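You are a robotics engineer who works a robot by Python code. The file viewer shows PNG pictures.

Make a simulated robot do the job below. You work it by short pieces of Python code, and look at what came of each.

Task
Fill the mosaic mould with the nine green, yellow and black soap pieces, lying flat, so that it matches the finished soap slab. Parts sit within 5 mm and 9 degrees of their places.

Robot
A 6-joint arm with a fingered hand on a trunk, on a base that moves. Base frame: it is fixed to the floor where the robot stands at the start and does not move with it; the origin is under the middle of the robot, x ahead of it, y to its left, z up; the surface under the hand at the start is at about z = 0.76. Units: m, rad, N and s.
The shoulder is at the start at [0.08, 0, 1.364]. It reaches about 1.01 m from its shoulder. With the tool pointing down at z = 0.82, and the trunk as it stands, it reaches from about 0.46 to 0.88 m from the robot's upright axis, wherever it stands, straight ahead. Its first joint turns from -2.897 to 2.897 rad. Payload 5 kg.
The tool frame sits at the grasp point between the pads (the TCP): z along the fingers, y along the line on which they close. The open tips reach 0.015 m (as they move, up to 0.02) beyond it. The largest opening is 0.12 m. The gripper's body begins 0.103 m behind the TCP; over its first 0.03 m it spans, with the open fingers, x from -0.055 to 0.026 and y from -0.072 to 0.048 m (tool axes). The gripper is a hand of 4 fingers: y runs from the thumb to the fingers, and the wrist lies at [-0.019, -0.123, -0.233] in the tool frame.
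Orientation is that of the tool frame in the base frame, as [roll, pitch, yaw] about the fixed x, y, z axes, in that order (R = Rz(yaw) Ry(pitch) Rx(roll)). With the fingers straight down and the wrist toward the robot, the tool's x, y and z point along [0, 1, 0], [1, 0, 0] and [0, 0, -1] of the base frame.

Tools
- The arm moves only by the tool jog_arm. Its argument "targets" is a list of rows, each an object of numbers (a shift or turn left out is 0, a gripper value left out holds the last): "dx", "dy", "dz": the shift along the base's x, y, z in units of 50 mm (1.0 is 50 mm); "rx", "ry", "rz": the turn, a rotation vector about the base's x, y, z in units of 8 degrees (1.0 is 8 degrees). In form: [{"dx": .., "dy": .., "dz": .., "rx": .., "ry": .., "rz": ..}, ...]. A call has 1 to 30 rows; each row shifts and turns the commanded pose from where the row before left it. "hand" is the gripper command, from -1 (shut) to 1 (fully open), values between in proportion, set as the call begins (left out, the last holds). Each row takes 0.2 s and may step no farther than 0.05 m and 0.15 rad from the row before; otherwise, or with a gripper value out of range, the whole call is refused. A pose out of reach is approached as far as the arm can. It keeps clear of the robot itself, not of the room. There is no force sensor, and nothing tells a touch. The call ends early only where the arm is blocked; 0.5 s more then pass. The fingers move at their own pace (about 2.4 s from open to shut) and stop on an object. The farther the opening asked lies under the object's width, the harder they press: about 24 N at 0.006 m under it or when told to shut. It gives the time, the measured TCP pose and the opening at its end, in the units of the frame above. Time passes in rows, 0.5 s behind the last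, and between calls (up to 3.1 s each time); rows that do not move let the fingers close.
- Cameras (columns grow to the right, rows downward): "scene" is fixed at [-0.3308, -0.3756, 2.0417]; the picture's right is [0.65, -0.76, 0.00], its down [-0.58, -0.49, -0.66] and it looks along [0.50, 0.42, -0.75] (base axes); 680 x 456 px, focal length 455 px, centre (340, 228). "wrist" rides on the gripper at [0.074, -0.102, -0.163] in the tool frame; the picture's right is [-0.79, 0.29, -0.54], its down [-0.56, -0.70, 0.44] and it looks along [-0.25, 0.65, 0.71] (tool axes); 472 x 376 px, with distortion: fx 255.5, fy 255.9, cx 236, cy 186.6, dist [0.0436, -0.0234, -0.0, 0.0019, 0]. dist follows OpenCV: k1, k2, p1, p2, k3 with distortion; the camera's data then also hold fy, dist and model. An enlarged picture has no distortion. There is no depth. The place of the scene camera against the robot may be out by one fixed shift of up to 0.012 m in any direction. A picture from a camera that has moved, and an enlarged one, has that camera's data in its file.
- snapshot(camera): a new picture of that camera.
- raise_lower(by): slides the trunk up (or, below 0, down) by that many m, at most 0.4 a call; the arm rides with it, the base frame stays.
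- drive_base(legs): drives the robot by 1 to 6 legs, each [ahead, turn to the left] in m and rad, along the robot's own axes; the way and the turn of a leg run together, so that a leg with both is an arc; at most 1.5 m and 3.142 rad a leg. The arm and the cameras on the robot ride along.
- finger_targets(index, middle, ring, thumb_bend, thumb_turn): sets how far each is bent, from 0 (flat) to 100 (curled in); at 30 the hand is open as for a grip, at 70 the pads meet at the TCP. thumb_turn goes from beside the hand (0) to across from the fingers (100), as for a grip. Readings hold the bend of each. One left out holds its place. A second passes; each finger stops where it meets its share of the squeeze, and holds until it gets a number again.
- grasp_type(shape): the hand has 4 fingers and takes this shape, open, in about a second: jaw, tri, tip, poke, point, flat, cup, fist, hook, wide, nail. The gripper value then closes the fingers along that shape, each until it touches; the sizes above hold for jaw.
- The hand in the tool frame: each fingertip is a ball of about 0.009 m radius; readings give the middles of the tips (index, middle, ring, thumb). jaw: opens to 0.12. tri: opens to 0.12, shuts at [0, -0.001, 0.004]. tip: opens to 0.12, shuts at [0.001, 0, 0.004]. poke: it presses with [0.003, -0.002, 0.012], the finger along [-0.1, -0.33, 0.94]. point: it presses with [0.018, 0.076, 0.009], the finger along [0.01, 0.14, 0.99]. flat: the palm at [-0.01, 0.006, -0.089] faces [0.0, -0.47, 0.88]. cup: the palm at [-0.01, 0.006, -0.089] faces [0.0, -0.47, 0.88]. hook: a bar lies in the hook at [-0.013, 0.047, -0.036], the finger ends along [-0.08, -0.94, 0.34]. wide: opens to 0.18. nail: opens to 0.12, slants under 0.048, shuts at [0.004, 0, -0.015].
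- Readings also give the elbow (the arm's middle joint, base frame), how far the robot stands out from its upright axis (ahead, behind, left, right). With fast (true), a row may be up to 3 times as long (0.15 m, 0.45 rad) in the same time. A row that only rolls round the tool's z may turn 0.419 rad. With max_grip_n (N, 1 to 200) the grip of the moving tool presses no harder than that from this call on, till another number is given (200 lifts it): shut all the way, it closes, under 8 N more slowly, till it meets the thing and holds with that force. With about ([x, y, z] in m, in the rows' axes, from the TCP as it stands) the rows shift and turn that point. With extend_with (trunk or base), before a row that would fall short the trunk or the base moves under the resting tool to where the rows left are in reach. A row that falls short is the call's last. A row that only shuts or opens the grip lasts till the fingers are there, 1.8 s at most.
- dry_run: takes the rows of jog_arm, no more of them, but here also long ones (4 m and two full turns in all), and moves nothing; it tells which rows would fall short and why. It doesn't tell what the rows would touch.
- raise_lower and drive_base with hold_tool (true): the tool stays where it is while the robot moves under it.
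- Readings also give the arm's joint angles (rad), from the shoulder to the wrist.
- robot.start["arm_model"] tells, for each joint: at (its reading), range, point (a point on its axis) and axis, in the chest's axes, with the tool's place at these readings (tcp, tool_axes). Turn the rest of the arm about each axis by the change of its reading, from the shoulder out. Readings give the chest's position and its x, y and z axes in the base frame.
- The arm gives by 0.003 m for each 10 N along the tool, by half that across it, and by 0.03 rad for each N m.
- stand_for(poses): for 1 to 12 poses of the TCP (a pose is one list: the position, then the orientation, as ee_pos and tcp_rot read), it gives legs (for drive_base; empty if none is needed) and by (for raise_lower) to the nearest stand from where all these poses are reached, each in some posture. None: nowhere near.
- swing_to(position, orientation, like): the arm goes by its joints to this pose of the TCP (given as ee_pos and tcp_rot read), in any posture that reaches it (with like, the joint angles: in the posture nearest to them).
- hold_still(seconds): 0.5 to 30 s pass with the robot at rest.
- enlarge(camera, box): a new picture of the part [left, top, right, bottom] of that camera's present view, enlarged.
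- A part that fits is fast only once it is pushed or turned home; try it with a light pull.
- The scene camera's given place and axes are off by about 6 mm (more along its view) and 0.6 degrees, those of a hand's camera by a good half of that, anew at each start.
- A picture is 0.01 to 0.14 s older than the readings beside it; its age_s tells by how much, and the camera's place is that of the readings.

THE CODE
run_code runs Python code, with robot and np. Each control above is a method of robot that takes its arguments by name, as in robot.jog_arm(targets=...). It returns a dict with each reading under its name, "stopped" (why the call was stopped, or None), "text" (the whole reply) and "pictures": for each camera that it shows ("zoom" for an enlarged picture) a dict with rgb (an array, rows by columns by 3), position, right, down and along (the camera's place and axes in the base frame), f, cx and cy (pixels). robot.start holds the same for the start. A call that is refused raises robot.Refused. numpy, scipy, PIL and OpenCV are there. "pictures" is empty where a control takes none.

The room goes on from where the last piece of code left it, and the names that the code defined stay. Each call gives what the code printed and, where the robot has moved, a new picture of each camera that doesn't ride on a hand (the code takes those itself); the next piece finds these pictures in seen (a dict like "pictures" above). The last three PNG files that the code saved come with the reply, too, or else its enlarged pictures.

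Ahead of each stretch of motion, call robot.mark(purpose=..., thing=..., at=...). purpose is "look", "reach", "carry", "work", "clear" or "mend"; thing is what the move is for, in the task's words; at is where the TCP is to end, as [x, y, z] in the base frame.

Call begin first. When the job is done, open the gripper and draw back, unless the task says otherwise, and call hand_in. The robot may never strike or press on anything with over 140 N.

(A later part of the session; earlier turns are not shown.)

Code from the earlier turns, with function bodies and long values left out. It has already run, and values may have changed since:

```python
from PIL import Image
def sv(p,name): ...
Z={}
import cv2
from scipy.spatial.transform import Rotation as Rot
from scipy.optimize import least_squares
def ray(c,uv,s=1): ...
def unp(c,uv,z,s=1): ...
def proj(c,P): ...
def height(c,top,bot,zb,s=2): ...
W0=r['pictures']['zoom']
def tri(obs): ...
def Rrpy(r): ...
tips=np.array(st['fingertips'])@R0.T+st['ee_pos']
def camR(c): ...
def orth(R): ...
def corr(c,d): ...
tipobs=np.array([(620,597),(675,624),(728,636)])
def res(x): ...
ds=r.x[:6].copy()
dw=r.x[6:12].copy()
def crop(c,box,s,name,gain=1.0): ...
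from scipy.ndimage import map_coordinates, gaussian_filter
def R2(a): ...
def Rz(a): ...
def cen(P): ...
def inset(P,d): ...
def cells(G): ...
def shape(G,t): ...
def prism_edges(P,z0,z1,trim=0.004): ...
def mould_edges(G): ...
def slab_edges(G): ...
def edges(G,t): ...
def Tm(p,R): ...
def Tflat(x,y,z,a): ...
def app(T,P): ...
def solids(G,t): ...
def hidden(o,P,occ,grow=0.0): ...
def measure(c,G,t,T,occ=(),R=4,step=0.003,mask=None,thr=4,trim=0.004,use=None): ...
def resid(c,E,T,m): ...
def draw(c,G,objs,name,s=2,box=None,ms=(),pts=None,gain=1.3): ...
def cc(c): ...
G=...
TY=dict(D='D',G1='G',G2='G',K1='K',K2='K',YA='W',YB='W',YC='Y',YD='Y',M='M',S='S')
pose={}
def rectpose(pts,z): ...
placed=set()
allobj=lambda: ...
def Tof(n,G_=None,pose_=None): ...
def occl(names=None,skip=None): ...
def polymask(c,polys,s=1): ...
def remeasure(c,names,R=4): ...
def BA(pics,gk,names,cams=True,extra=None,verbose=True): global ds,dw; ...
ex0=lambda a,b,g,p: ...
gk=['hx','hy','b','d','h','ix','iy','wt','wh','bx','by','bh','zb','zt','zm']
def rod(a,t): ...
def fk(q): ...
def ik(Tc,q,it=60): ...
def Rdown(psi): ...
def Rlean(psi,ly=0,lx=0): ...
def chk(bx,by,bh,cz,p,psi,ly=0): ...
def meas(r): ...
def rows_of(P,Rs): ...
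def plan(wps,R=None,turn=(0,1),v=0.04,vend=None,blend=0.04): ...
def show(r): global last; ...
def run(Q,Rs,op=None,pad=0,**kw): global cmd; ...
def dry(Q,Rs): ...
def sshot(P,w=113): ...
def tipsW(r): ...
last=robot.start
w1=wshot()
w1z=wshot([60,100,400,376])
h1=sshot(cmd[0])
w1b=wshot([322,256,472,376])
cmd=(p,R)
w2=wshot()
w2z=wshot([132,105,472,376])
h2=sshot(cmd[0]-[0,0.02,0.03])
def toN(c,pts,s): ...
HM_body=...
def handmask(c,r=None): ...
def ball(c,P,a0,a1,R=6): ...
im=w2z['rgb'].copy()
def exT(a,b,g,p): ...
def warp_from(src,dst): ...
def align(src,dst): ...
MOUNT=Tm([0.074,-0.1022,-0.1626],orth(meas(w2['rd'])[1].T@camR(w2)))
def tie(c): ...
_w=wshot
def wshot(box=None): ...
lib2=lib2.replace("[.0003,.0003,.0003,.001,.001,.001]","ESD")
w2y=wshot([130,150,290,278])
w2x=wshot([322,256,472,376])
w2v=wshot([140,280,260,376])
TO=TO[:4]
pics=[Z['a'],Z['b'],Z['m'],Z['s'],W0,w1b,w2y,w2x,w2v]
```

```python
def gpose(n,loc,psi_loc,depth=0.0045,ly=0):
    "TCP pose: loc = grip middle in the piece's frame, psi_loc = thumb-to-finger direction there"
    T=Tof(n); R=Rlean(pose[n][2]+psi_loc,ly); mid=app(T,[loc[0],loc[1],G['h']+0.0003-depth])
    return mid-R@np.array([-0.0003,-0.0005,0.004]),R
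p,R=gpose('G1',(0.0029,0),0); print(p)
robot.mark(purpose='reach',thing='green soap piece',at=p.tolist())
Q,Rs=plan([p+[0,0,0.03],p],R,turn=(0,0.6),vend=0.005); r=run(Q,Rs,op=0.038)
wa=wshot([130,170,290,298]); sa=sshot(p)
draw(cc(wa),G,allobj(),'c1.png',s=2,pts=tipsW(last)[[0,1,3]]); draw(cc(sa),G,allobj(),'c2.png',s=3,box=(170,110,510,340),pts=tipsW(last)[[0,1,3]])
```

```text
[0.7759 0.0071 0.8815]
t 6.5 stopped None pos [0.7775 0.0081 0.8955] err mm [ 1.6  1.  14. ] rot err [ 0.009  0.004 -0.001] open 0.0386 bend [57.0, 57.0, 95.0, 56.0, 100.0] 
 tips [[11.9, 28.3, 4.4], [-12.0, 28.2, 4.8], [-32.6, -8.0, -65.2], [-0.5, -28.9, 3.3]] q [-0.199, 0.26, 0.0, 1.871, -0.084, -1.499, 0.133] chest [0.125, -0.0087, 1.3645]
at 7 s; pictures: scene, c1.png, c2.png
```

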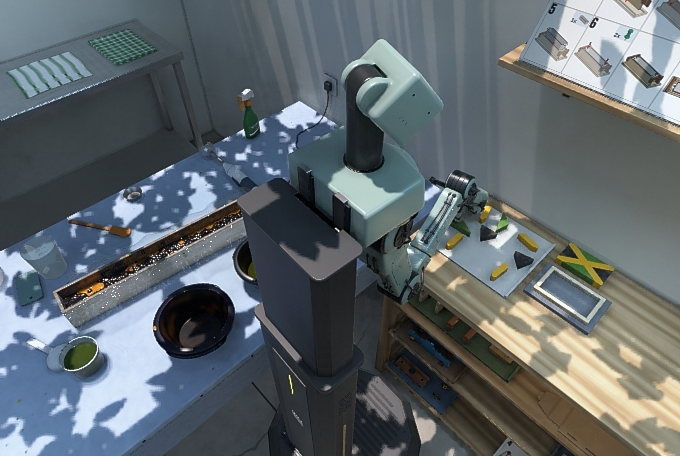

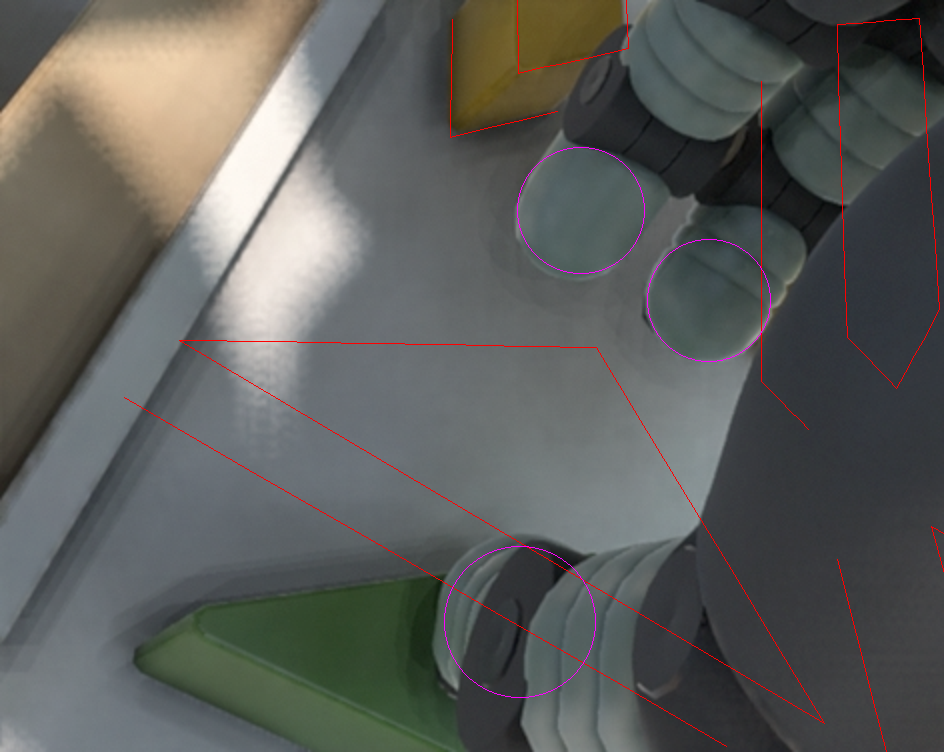

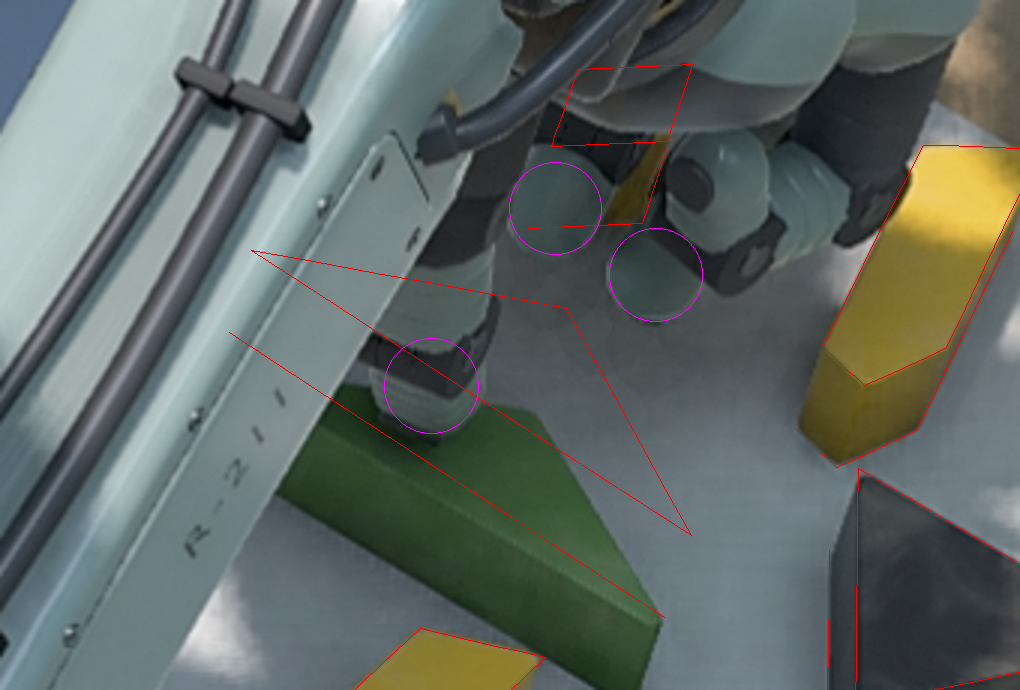

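```python
print(last['text'])
robot.mark(purpose='mend',thing='green soap piece',at=[0.776,0.007,0.905])
Q=np.array([cmd[0]+[0,0,z] for z in (0.008,0.016,0.0235)]); r=run(Q,[cmd[1]]*3)
wa=wshot([110,180,300,332]); sa=sshot(np.r_[0.76,-0.04,0.88]); sb=sshot(np.r_[0.75,-0.25,0.87],200)
draw(cc(wa),G,allobj(),'c1.png',s=2,pts=tipsW(last)[[0,1,3]]); draw(cc(sa),G,allobj(),'c2.png',s=2,pts=tipsW(last)[[0,1,3]]); draw(cc(sb),G,allobj(),'c3.png',s=2)
```

```text
time_s: 6.5
ee_pos: [0.7775, 0.0081, 0.8955]
tcp_rot: [-3.137, -0.009, 1.467]
opening: 0.0386
shape: tri
bend: [57.0, 57.0, 95.0, 56.0, 100.0]
fingertips: [[0.0119, 0.0283, 0.0044], [-0.012, 0.0282, 0.0048], [-0.0326, -0.008, -0.0652], [-0.0005, -0.0289, 0.0033]]
joint angles: [-0.199, 0.26, 0.0, 1.871, -0.084, -1.499, 0.133]
elbow: [0.3501, -0.0154, 0.9805]
joints allow a turn about the tool's z of: [1.396, -1.92]
trunk travel left (down, up): [-0.643, 0.197]
robot x, y, heading: [0.1229, -0.0085, -0.151]
stands out: [0.714, 0.296, 0.338, 0.338]
chest position: [0.125, -0.0087, 1.3645]
chest axes: [[0.9885, -0.1513, 0.0025], [0.1513, 0.9885, 0.0005], [-0.0026, -0.0001, 1.0]]
t 7.6 stopped None pos [0.7774 0.0066 0.9032] err mm [ 1.5 -0.5 -1.8] rot err [ 0.001 -0.001 -0.002] open 0.0369 bend [57.0, 57.0, 95.0, 58.0, 100.0] 
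 tips [[11.9, 28.3, 4.4], [-12.0, 28.2, 4.8], [-32.6, -8.0, -65.2], [-0.2, -29.8, 3.3]] q [-0.201, 0.26, 0.0, 1.901, -0.091, -1.52, 0.129] chest [0.1272, -0.0104, 1.3635]
at 8 s; pictures: scene, c1.png, c2.png, c3.png
```

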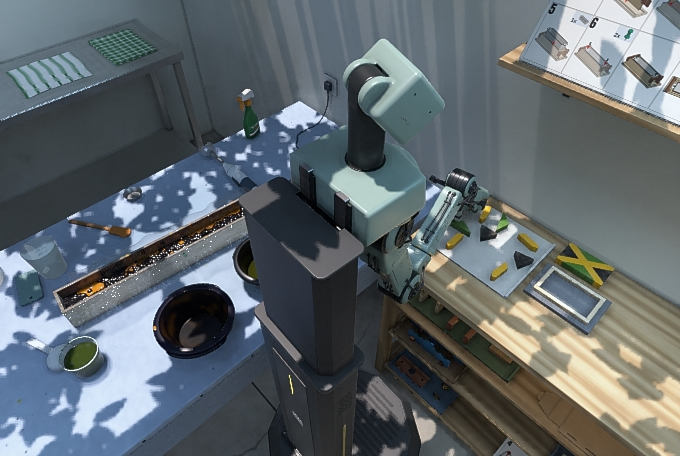

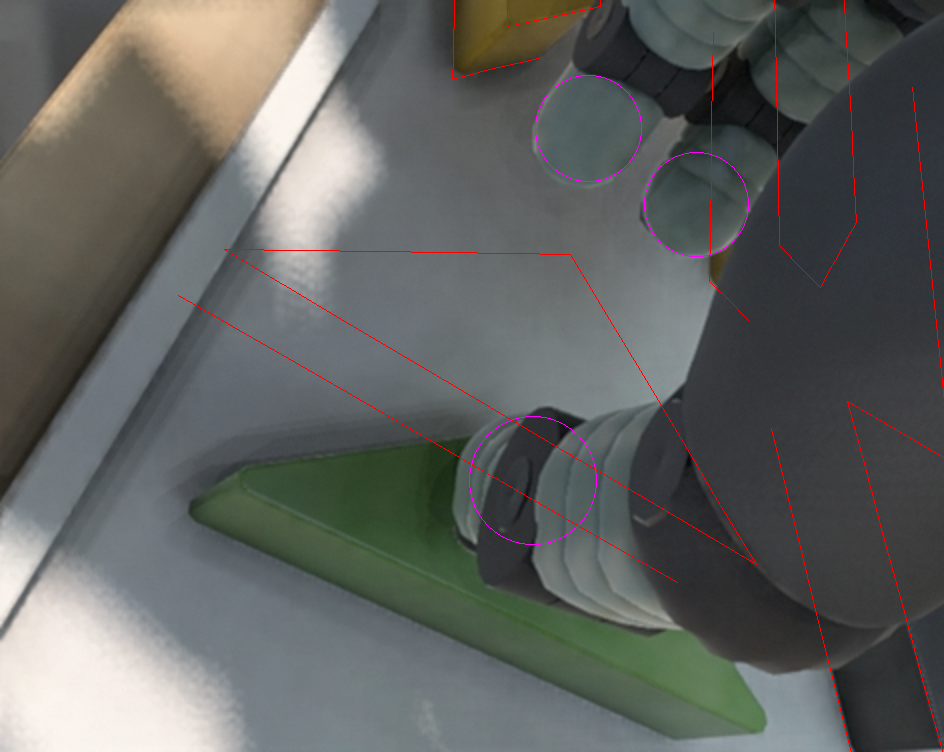

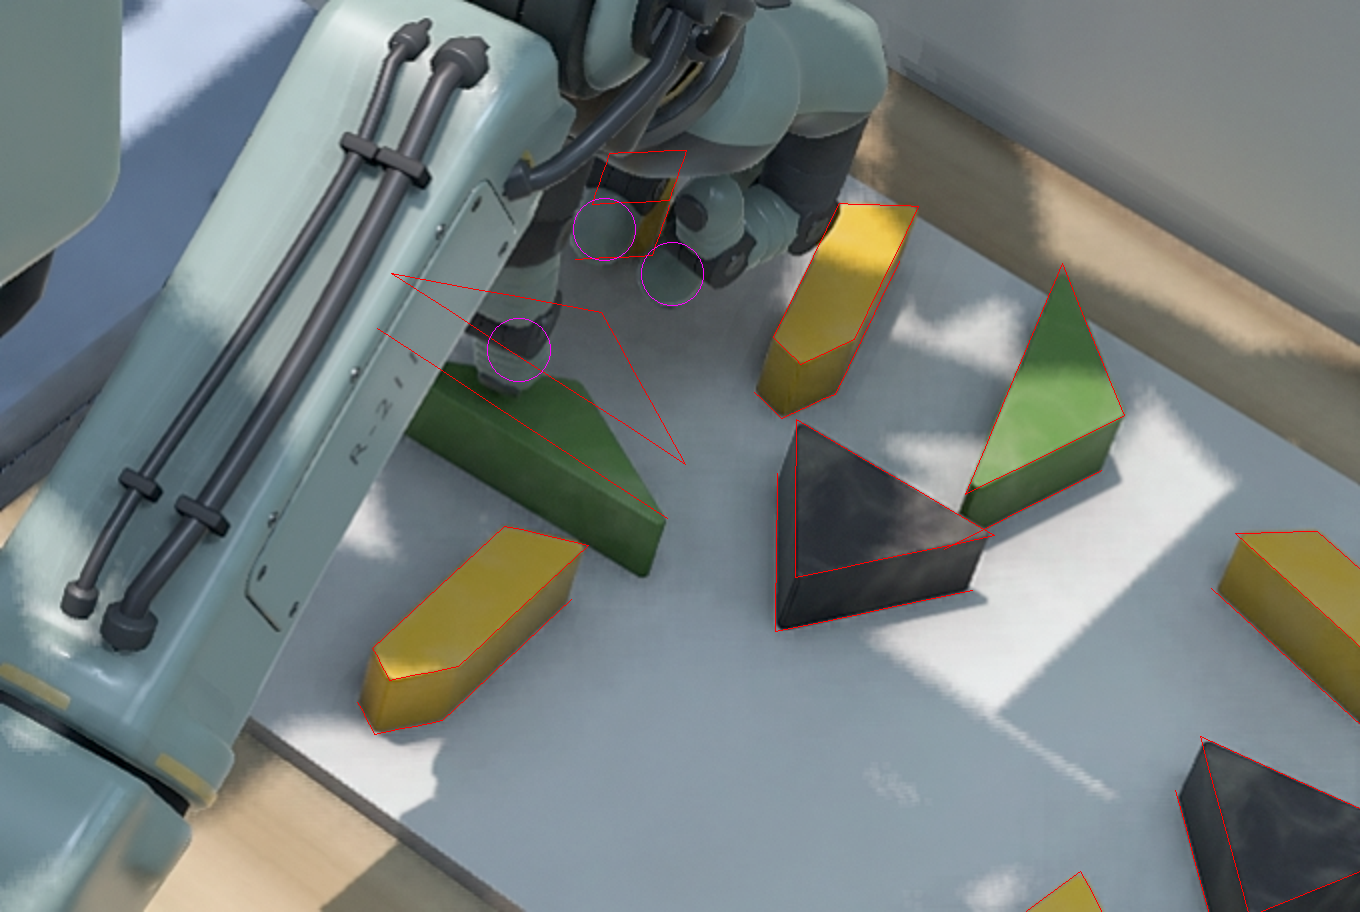

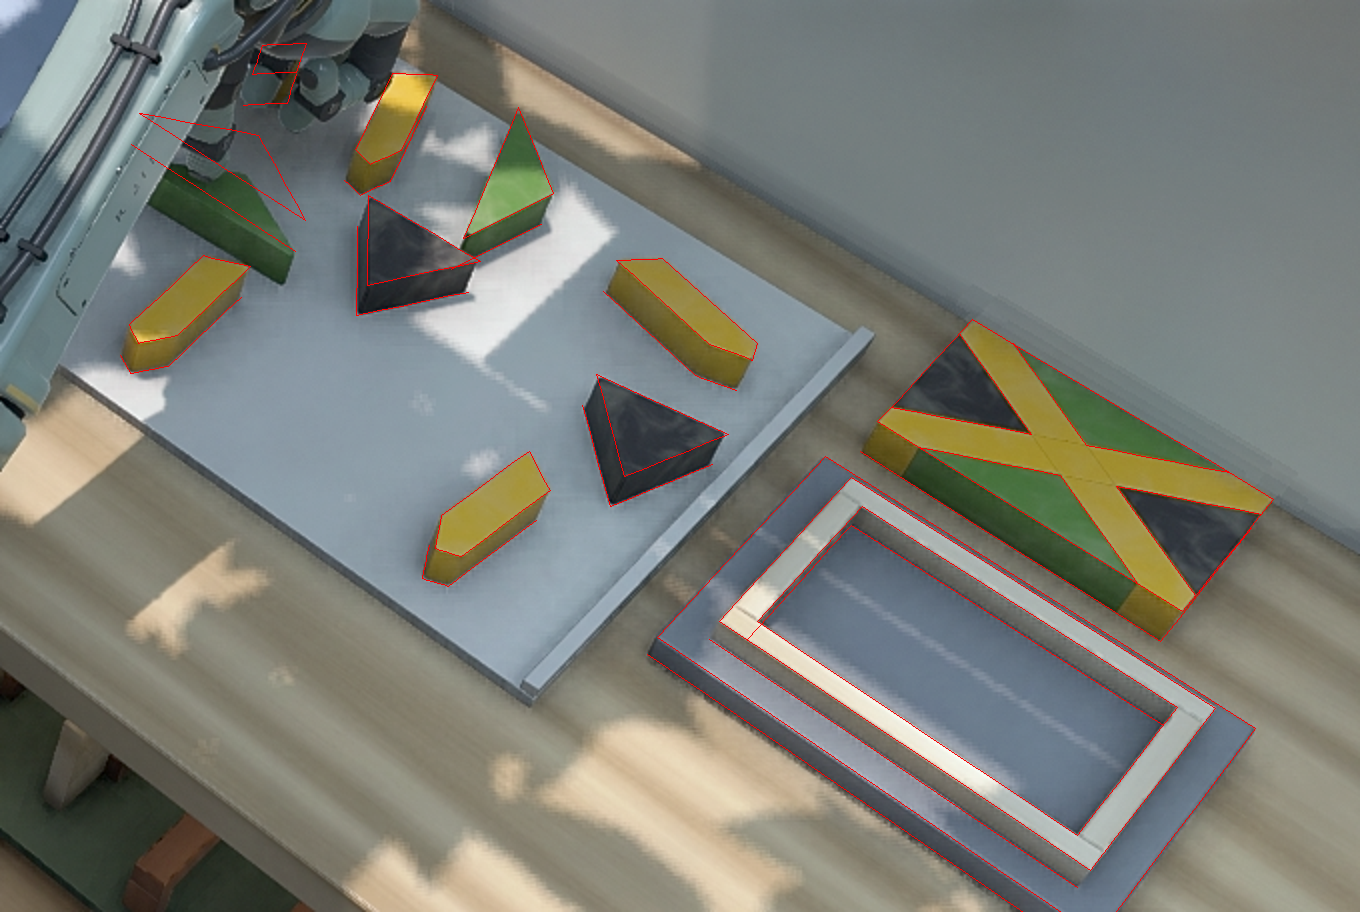

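```python
def fit_flat(n,cs,Rs=(6,3),p0=None,verbose=True):
    if p0 is not None: pose[n]=np.array(p0,float)
    E=edges(G,TY[n]); ks=[c if '_raw' in c else cc(c) for c in cs]
    for R in Rs:
        ms=[measure(k,G,TY[n],Tof(n),occl(skip=n),R=R,mask=k['_raw'].get('mask')) for k in ks]; z=Tof(n)[2,3]; x0=pose[n].copy()
        f=lambda x:np.concatenate([resid(k,E,Tflat(x[0],x[1],z,x[2]),m) for k,m in zip(ks,ms)]+[(x-x0)/[.01,.01,.3]])
        r=least_squares(f,x0,loss='cauchy',f_scale=R/6,x_scale=[.001,.001,.02]); pose[n]=r.x
    if verbose: print(n,pose[n][:2],round(np.degrees(pose[n][2]),2),[len(m) for m in ms],'med',np.median(np.abs(r.fun)).round(2))
    return ms
old=pose['G1'].copy()
a=unp(cc(sa),(581,381),G['zt']+G['h'],2)[:2]; p0=np.r_[a-R2(old[2]+0.04)@shape(G,'G')[1],old[2]+0.04]
sa['mask']=polymask(sa,[[(0,0),(900,0),(880,130),(720,300),(570,330),(545,400),(440,400),(230,780),(0,900)]],2)
fit_flat('G1',[sa],p0=p0); ps=pose['G1'].copy(); fit_flat('G1',[wa],Rs=(8,4)); ms=fit_flat('G1',[sa],p0=ps); print(pose['G1']-old)
draw(cc(wa),G,allobj(),'c1.png',s=2,pts=tipsW(last)[[0,1,3]]); draw(cc(sa),G,allobj(),'c2.png',s=3,box=(170,110,510,340),ms=ms)
```

```text
G1 [ 0.7445 -0.0033] -3.04 [70] med 0.23
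G1 [ 0.7448 -0.0028] -3.0 [72] med 0.26
G1 [ 0.7445 -0.0033] -3.04 [70] med 0.22
[-0.028  -0.0105  0.0498]
at 8 s; pictures: c1.png, c2.png
```

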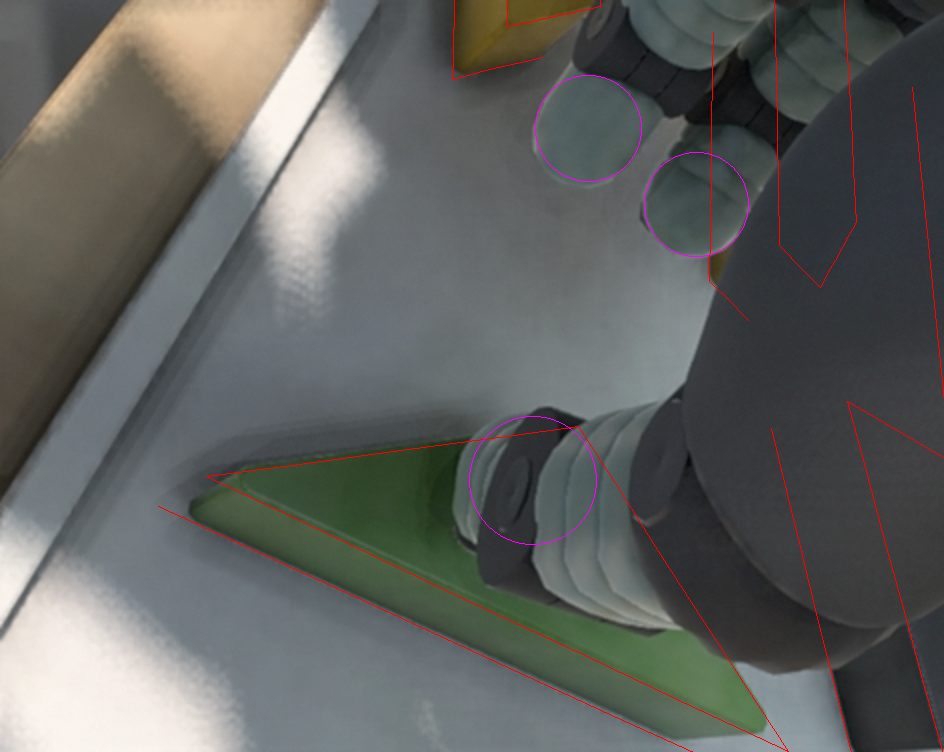

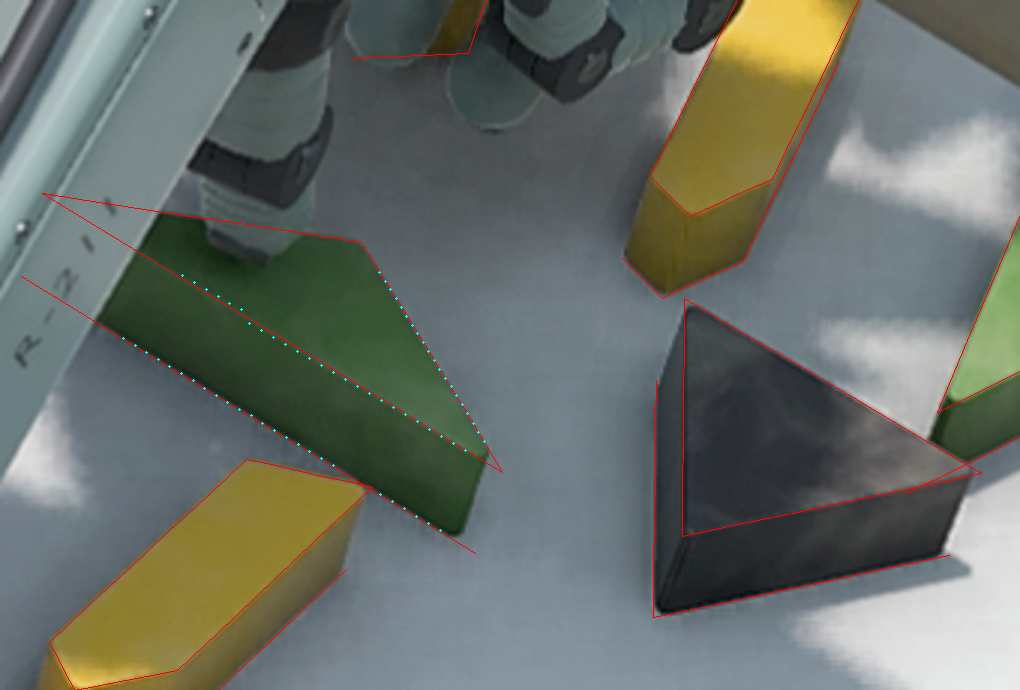

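```python
def pdist(P,x):
    Q=np.roll(P,-1,0); e=Q-P; t=np.clip(((x-P)*e).sum(1)/(e*e).sum(1),0,1); d=np.linalg.norm(P+t[:,None]*e-x,axis=1).min()
    return -d if (e[:,0]*(x-P)[:,1]-e[:,1]*(x-P)[:,0]>0).all() else d
def wpoly(n): return shape(G,TY[n])@R2(pose[n][2]).T+pose[n][:2]
PIECES=['G1','G2','K1','K2','YA','YB','YC','YD','D']
def tipclear(p,R,op,tipshape=False):
    tp=[(.0115,op/2+.009,.0045,.009),(-.012,op/2+.009,.0045,.009),(0,-op/2-.010,.003,.0105)]
    if tipshape: tp=[(.001,op/2+.009,.0045,.009),tp[2]]
    for t in tp:
        x=(p+R@np.array(t[:3]))[:2]; d=sorted((round(float(pdist(wpoly(n),x)-t[3])*1000,1),n) for n in PIECES); print('  tip',d[:2])
p,R=gpose('G1',(0.0029,0),0); tipclear(p,R,0.038)
robot.mark(purpose='reach',thing='green soap piece',at=p.tolist())
Q,Rs=plan([p+[0,0,0.022]],R); r=run(Q,Rs)
def wbox(P,w=170):
    k=dict(w2); T=Tm(*meas(last))@MOUNT; k['position']=T[:3,3]; k['right'],k['down'],k['along']=T[:3,:3].T
    u=proj(corr(k,dw),P)[0]; h=w*376/472; x0=np.clip(u[0]-w/2,0,472-w); y0=np.clip(u[1]-h/2,0,376-h); return [x0,y0,x0+w,y0+h]
wa=wshot(wbox(app(Tof('G1'),[0,0,0.015]),190)); sa=sshot(p)
old=pose['G1'].copy(); fit_flat('G1',[wa],Rs=(8,4)); print(pose['G1']-old); pose['G1']=old
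draw(cc(wa),G,allobj(),'c1.png',s=2,pts=tipsW(last)[[0,1,3]]); draw(cc(sa),G,allobj(),'c2.png',s=3,box=(170,110,510,340),pts=tipsW(last)[[0,1,3]])
```

```text
tip [(5.7, 'G1'), (49.9, 'D')]
  tip [(5.7, 'G1'), (36.6, 'K1')]
  tip [(4.7, 'G1'), (11.0, 'YB')]
t 8.6 stopped None pos [ 0.7495 -0.0019  0.9038] err mm [1.6 1.3 0.3] rot err [-0.    -0.006 -0.002] open 0.0378 bend [57.0, 57.0, 95.0, 57.0, 100.0] 
 tips [[11.9, 28.3, 4.4], [-12.0, 28.2, 4.8], [-32.6, -8.0, -65.2], [0.0, -28.8, 3.2]] q [-0.169, 0.197, 0.0, 1.988, -0.045, -1.534, 0.061] chest [0.1272, -0.0105, 1.3637]
G1 [ 0.7449 -0.0032] -2.82 [57] med 0.3
[0.0004 0.0002 0.0039]
at 9 s; pictures: scene, c1.png, c2.png
```

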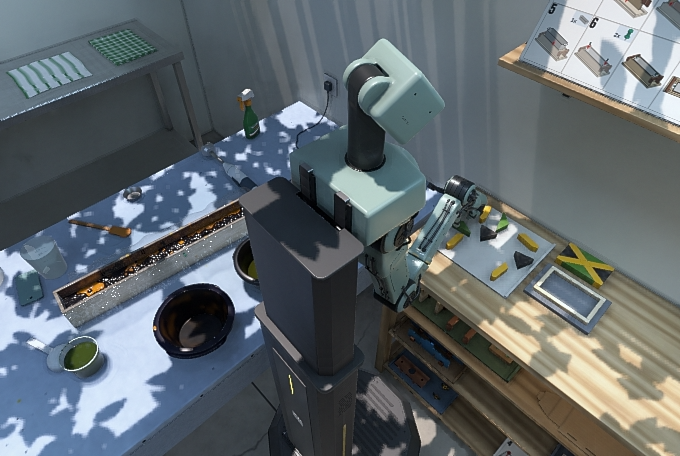

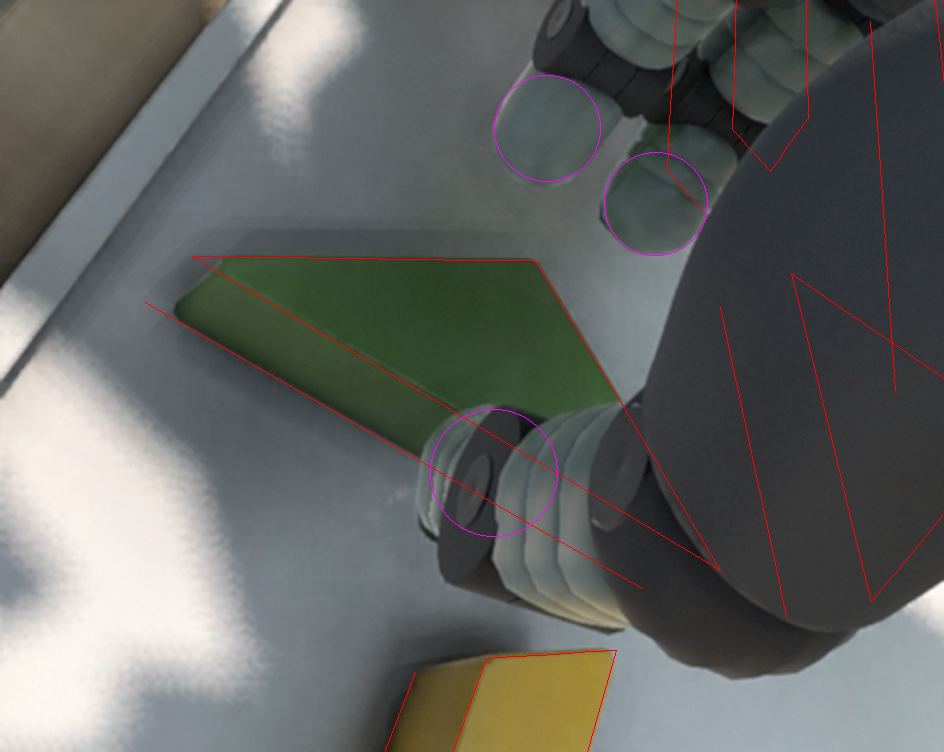

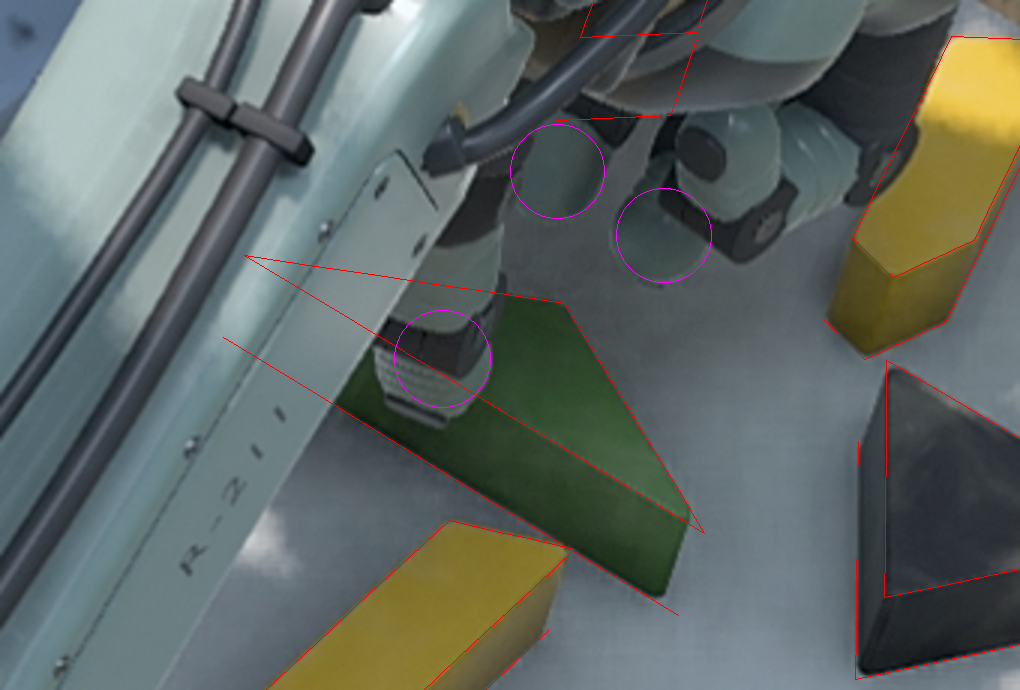

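```python
def gpose(n,loc,psi_loc,depth=0.0045,ly=0):
    T=Tof(n); R=Rlean(pose[n][2]+psi_loc,ly); mid=app(T,[loc[0],loc[1],G['h']+0.0003-depth])
    return mid-R@np.array([0,0.0005,0.004]),R
def rebase():
    "take the measured pose as the commanded one, so that the next rows remove what is left over"
    global cmd
    cmd=meas(last)
def grip(N=6):
    r=robot.jog_arm(targets=[dict(dx=0.)],hand=-1,max_grip_n=N); show(r); return r
p,R=gpose('G1',(0.0026,0),0); rebase()
Q,Rs=plan([p],R,vend=0.005); run(Q,Rs); r=grip(6); print(r['text'])
wa=wshot(wbox(app(Tof('G1'),[0,0,0.015]),190)); sa=sshot(p)
draw(cc(wa),G,allobj(),'c1.png',s=2,pts=tipsW(last)[[0,1,3]]); draw(cc(sa),G,allobj(),'c2.png',s=3,box=(170,110,510,340),pts=tipsW(last)[[0,1,3]])
```

```text
t 9.7 stopped None pos [ 0.7464 -0.0033  0.8798] err mm [-0.2  0.1 -1.7] rot err [ 0.001  0.01  -0.004] open 0.0378 bend [57.0, 57.0, 95.0, 57.0, 100.0] 
 tips [[11.9, 28.3, 4.4], [-12.0, 28.2, 4.8], [-32.6, -8.0, -65.2], [0.0, -28.8, 3.2]] q [-0.166, 0.171, 0.0, 1.95, -0.042, -1.485, 0.061] chest [0.1272, -0.0104, 1.3637]
t 11.2 stopped None pos [ 0.7464 -0.0035  0.8801] err mm [-0.2 -0.1 -1.4] rot err [ 0.     0.009 -0.004] open 0.022 bend [63.0, 63.0, 98.0, 61.0, 100.0] 
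 tips [[11.9, 17.5, 5.4], [-12.2, 18.0, 5.4], [-32.7, -7.2, -71.1], [0.3, -23.9, 2.5]] q [-0.166, 0.171, 0.0, 1.951, -0.042, -1.484, 0.061] chest [0.1273, -0.0103, 1.3636]
time_s: 11.2
ee_pos: [0.7464, -0.0035, 0.8801]
tcp_rot: [-3.133, 0.0, 1.514]
opening: 0.022
shape: tri
bend: [63.0, 63.0, 98.0, 61.0, 100.0]
fingertips: [[0.0119, 0.0175, 0.0054], [-0.0122, 0.018, 0.0054], [-0.0327, -0.0072, -0.0711], [0.0003, -0.0239, 0.0025]]
joint angles: [-0.166, 0.171, 0.0, 1.951, -0.042, -1.484, 0.061]
elbow: [0.314, -0.0193, 0.969]
joints allow a turn about the tool's z of: [1.396, -1.745]
trunk travel left (down, up): [-0.643, 0.197]
robot x, y, heading: [0.1229, -0.0085, -0.151]
stands out: [0.679, 0.296, 0.338, 0.338]
chest position: [0.1273, -0.0103, 1.3636]
chest axes: [[0.9885, -0.1514, -0.0001], [0.1514, 0.9885, -0.0001], [0.0001, 0.0, 1.0]]
at 11 s; pictures: scene, c1.png, c2.png
```

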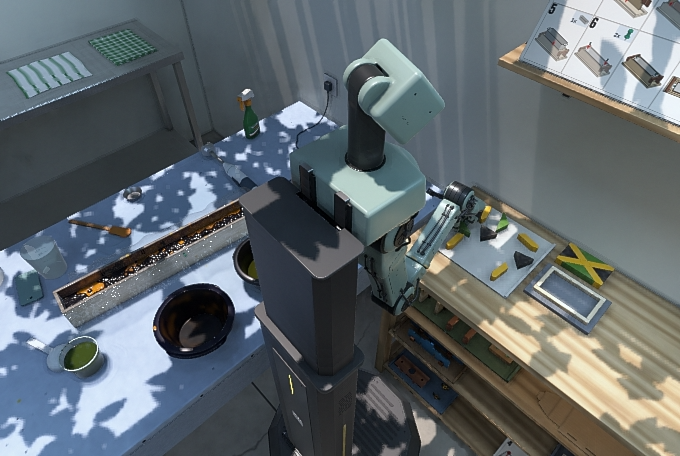

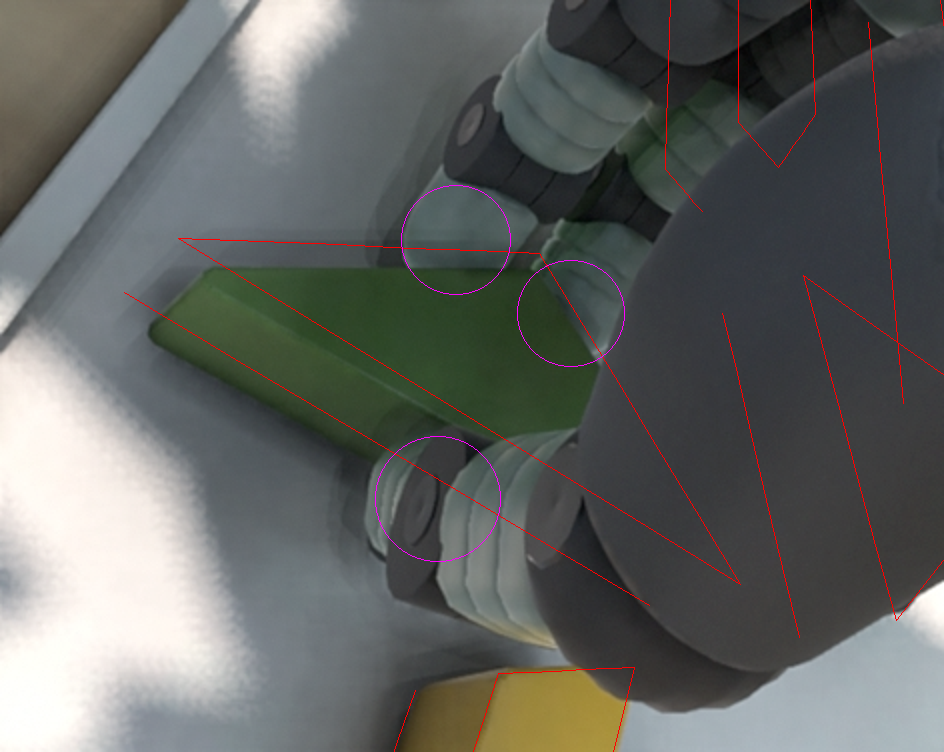

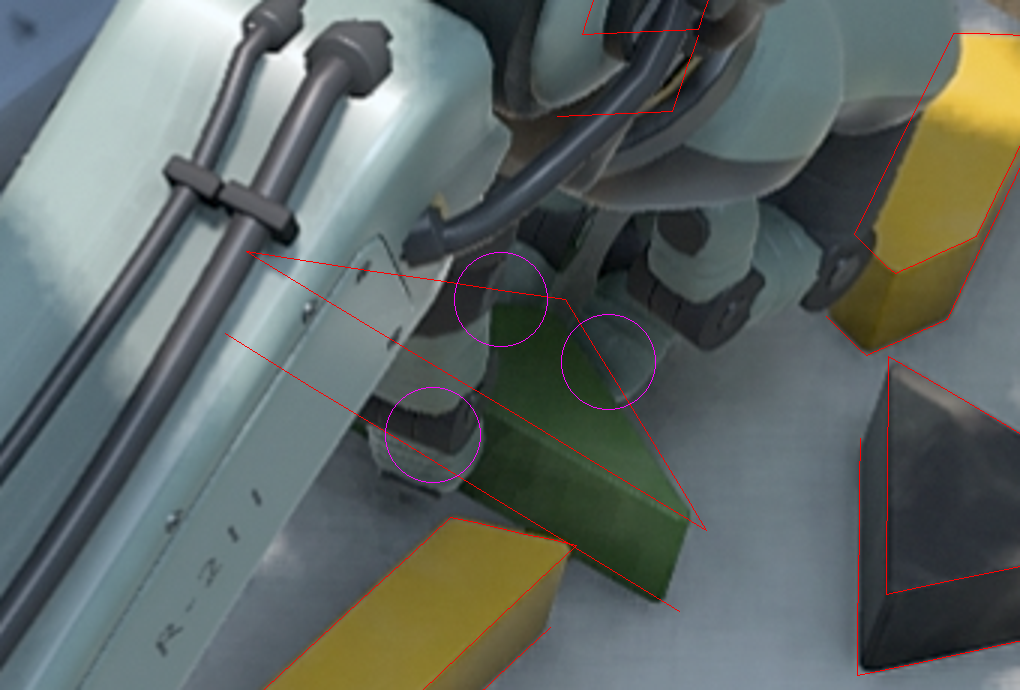

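```python
hel=r'''
def cls(c,t):
    a=gaussian_filter(c['rgb'].astype('f4'),(0.6,0.6,0)); r,g,b=a[...,0],a[...,1],a[...,2]
    if t=='G': return (g>1.18*b)&(g>1.12*r)
    if t=='K': return (a.max(2)<95)&(g<1.12*r+4)&(r<1.25*b+4)
    return (r>1.6*b+4)&(g>1.4*b+4)&(r>0.95*g)
def cfilter(c,t,m,d=2.5):
    if t in 'MS' or not len(m): return m
    M=cls(c,t); ok=np.zeros(len(m),bool)
    for s in (d,-d):
        x=(m[:,2:4]+s*m[:,4:6]).astype(int); ok|=M[x[:,1].clip(0,M.shape[0]-1),x[:,0].clip(0,M.shape[1]-1)]
    return m[ok]
def T6(x): return Tm(x[:3],Rot.from_rotvec(x[3:6]).as_matrix())
def movecam(k,D):
    k=dict(k); k['position']=app(D,k['position']); k['right'],k['down'],k['along']=(D[:3,:3]@camR(k)).T; return k
def fit_held(n,cs,Rs=(10,5,3),sdH=(.002,.002,.001,.04,.04,.05),ontray=False,static=None,pic=True):
    "pose of the held piece in the tool frame (Hp) and the tool's true pose (Tt), from wrist and scene pictures"
    global Hp,Tt
    t=TY[n]; E=edges(G,t); T0_=Tm(*meas(last)); ks=[cc(c) for c in cs]; H0=Hp.copy(); x=np.zeros(12); others=[m for m in pose if m!=n]
    static=others if static is None else static; ES={m:edges(G,TY[m]) for m in static}; TS={m:Tof(m) for m in static}; C=T6([0,0,.018,0,0,0]); Ci=np.linalg.inv(C)
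    def st(x):
        T=T0_@T6(x[:6]); D=T@np.linalg.inv(T0_); return T,H0@C@T6(x[6:])@Ci,[movecam(k,D) if k['cam']=='wrist' else k for k in ks]
    for R in Rs:
        T,H,kk=st(x); oc=occl(others); oh=(T@H,solids(G,t)[0],0.0015); mh=[]; msx=[]
        for k in kk:
            c=k['_raw']; Rr=R if k['cam']=='wrist' else max(2.5,R*0.5)
            mh.append(cfilter(c,t,measure(k,G,t,T@H,oc,R=Rr,mask=c.get('mask'),step=0.002)))
            msx.append({m:cfilter(c,TY[m],measure(k,G,TY[m],TS[m],occl(others,m)+[oh],R=min(Rr,5),mask=c.get('mask'))) for m in static} if k['cam']=='wrist' else {})
        def f(x,split=False):
            T,H,kk=st(x); o=[]
            for k,m,ms in zip(kk,mh,msx):
                sg=(1.0 if k['cam']=='wrist' else 0.45)*max(1,R/4)
                o.append(resid(k,E,T@H,m)/sg); o.append(np.concatenate([resid(k,ES[q],TS[q],ms[q]) for q in ms]+[np.zeros(0)])/sg)
            if split: return o
            r=np.concatenate(o); o=[np.sign(r)*np.sqrt(np.log1p(r*r))*0.5,x[:6]/[.0005,.0005,.0004,.0015,.0015,.0015],x[6:]/sdH]
            if ontray: o.append([(app(T@H,np.c_[shape(G,t),np.zeros(len(shape(G,t)))])[:,2].min()-G['zt'])/0.0005])
            return np.concatenate(o)
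        r=least_squares(f,x,x_scale=[.001]*3+[.005]*3+[.001]*3+[.02]*3); x=r.x
    Tt,Hp,kk=st(x); W=Tt@Hp; sd=np.sqrt(np.diag(np.linalg.inv(r.jac.T@r.jac)))
    print('tool corr',(x[:6]*1000).round(1),'in-hand change mm',(x[6:9]*1000).round(1),'deg',np.degrees(x[9:]).round(1),'sd',(sd[6:9]*1000).round(2),np.degrees(sd[9:]).round(2),[(len(a),round(float(np.median(np.abs(a))),2) if len(a) else 0) for a in f(x,True)])
    print(' piece',W[:3,3],'rpy',Rot.from_matrix(W[:3,:3]).as_euler('xyz',degrees=True).round(1))
    if pic:
        for i,(k,m,ms) in enumerate(list(zip(kk,mh,msx))[:3]):
            ob=[(t,W)]+[(TY[q],Tof(q)) for q in others]
            if k['cam']=='wrist': draw(k,G,ob,f'c{i+1}.png',s=2,ms=[m]+list(ms.values()),gain=1.5)
            else: draw(k,G,ob,f'c{i+1}.png',s=3,box=(150,100,530,356),ms=[m],gain=1.5)
def slotT(n,flip,off=(0,0),dz=0,dyaw=0):
    c=cen(cells(G)[TY[n]])*(-1 if flip else 1)+np.array(off); return Tof('M')@Tflat(c[0],c[1],dz,(np.pi if flip else 0)+dyaw)
def tool_for(W):
    T=W@np.linalg.inv(Hp); return T[:3,3],T[:3,:3]
def inM(W):
    X=np.linalg.inv(Tof('M'))@W; return X
def gaps(n,W):
    "least gaps (mm) of the piece's lower outline to the mould's walls and to the placed pieces"
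    P=rounded(shape(G,TY[n])); X=app(inM(W),np.c_[P,np.zeros(len(P))]); o={'near':X[:,0].min()+G['ix'],'far':G['ix']-X[:,0].max(),'right':X[:,1].min()+G['iy'],'left':G['iy']-X[:,1].max()}
    Pw=app(W,np.c_[P,np.zeros(len(P))])[:,:2]
    for q in placed:
        if q!=n:
            Q=rounded(wpoly(q)); o[q]=min(min(pdist(Q,x) for x in Pw),min(pdist(Pw,x) for x in Q))
    return {k:round(float(v)*1000,1) for k,v in o.items() if v<0.006},'low',(X[:,2].min()*1000).round(1)
def rounded(P,r=0.001):
    I=inset(P,r); e=np.roll(P,-1,0)-P; a=np.arctan2(-e[:,0],e[:,1]); o=[]
    for i in range(len(P)):
        a0=a[i-1]; a1=a0+(a[i]-a0)%(2*np.pi); o+=[I[i]+r*np.array([np.cos(x),np.sin(x)]) for x in np.linspace(a0,a1,4)]
    return np.array(o)
'''
exec(hel)
Hp=np.linalg.inv(Tm(*meas(last)))@Tof('G1')@Tflat(-0.002,0,0,0.02)
fit_held('G1',[wa,sa],Rs=(14,8,4,3),ontray=True)
W=slotT('G1',False,dz=0.019); p,R=tool_for(W); print(p,Rot.from_matrix(R).as_euler('xyz',degrees=True),gaps('G1',W))
```

```text
tool corr [ 0.1 -0.3  0.2 -0.4  0.   0. ] in-hand change mm [-0.9 -0.7  0.2] deg [0.2 0.7 0.8] sd [0.33 0.36 0.53] [1.02 0.48 0.75] [(56, 0.58), (4, 1.26), (72, 0.53), (0, 0)]
 piece [ 0.7409 -0.0037  0.8583] rpy [ 0.2  0.7 -1.1]
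[ 0.6826 -0.3953  0.9076] [179.7597   0.1971  81.9321] ({'near': 1.0}, 'low', np.float64(19.0))
at 11 s; pictures: c1.png, c2.png
```

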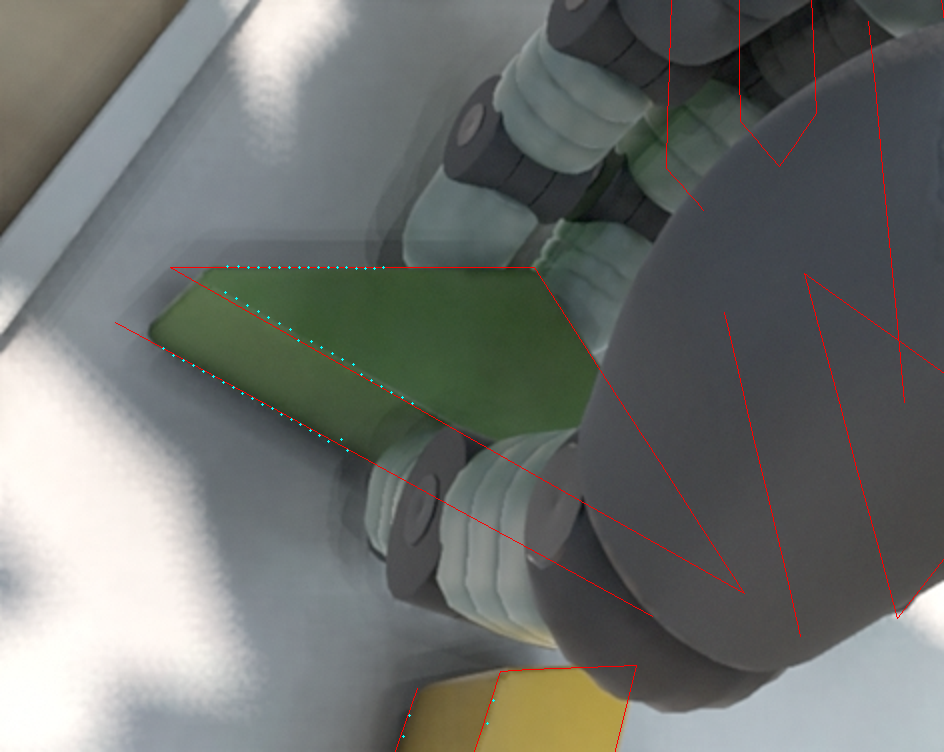

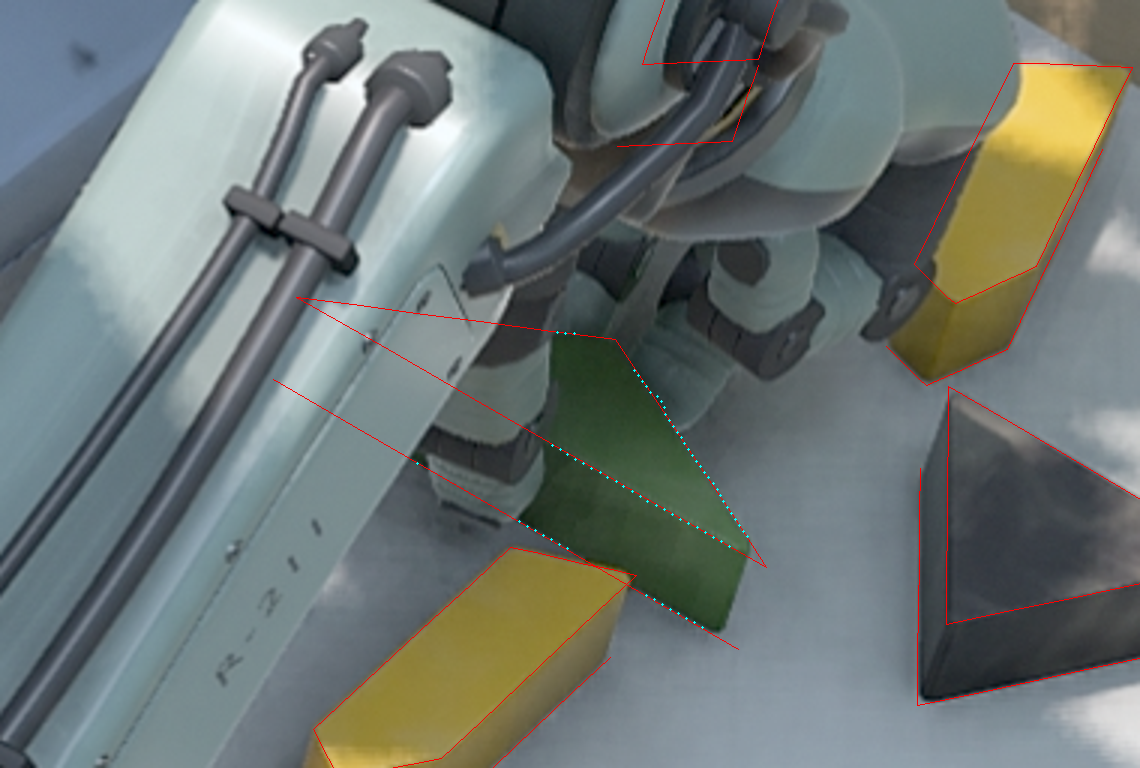

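```python
def carry(n,W,name,zc=0.930,**kw):
    p,R=tool_for(W); robot.mark(purpose='carry',thing=name,at=(p-[0,0,0.012]).tolist())
    a=cmd[0]; Q,Rs=plan([np.r_[a[:2],zc],np.r_[p[:2],max(zc,p[2]+0.012)],p],R,turn=(0.12,0.88),blend=0.025,vend=0.006); print(len(Q),'rows'); return run(Q,Rs,**kw)
def look_held(n,scene=True,**kw):
    global cs
    W=Tm(*meas(last))@Hp; c=app(W,[0,0,0.01]); cs=[wshot(wbox(c,200))]
    if scene: cs.append(sshot(c))
    fit_held(n,cs,**kw); print(' gaps',gaps(n,Tt@Hp),'in mould frame',(inM(Tt@Hp)[:3,3]*1000).round(1))
carry('G1',slotT('G1',False,off=(0.002,0),dz=0.019),'green soap piece')
look_held('G1',sdH=(.001,.001,.001,.03,.03,.03))
```

```text
15 rows
t 14.7 stopped None pos [ 0.6851 -0.3984  0.906 ] err mm [ 0.5 -2.9 -1.6] rot err [0.001 0.004 0.004] open 0.022 bend [64.0, 64.0, 100.0, 61.0, 100.0] 
 tips [[12.6, 16.8, 4.9], [-12.2, 18.0, 5.4], [-33.0, -5.1, -77.2], [-0.1, -22.8, 3.3]] q [0.668, 0.421, 0.0, 1.656, 0.389, -1.548, -0.586] chest [0.1272, -0.0107, 1.3637]
tool corr [-0.9 -0.2  0.4 -0.2  0.  -0.4] in-hand change mm [ 0.1 -0.4 -0.3] deg [-0.2 -0.2 -0.9] sd [0.43 0.31 0.6 ] [0.98 0.39 0.74] [(54, 0.34), (143, 0.57), (72, 0.64), (0, 0)]
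 piece [ 0.6799 -0.3997  0.8836] rpy [-0.2  0.  -6.6]
 gaps ({'near': 3.0}, 'low', np.float64(16.5)) in mould frame [-32.6  -4.3  16.7]
at 15 s; pictures: scene, c1.png, c2.png
```

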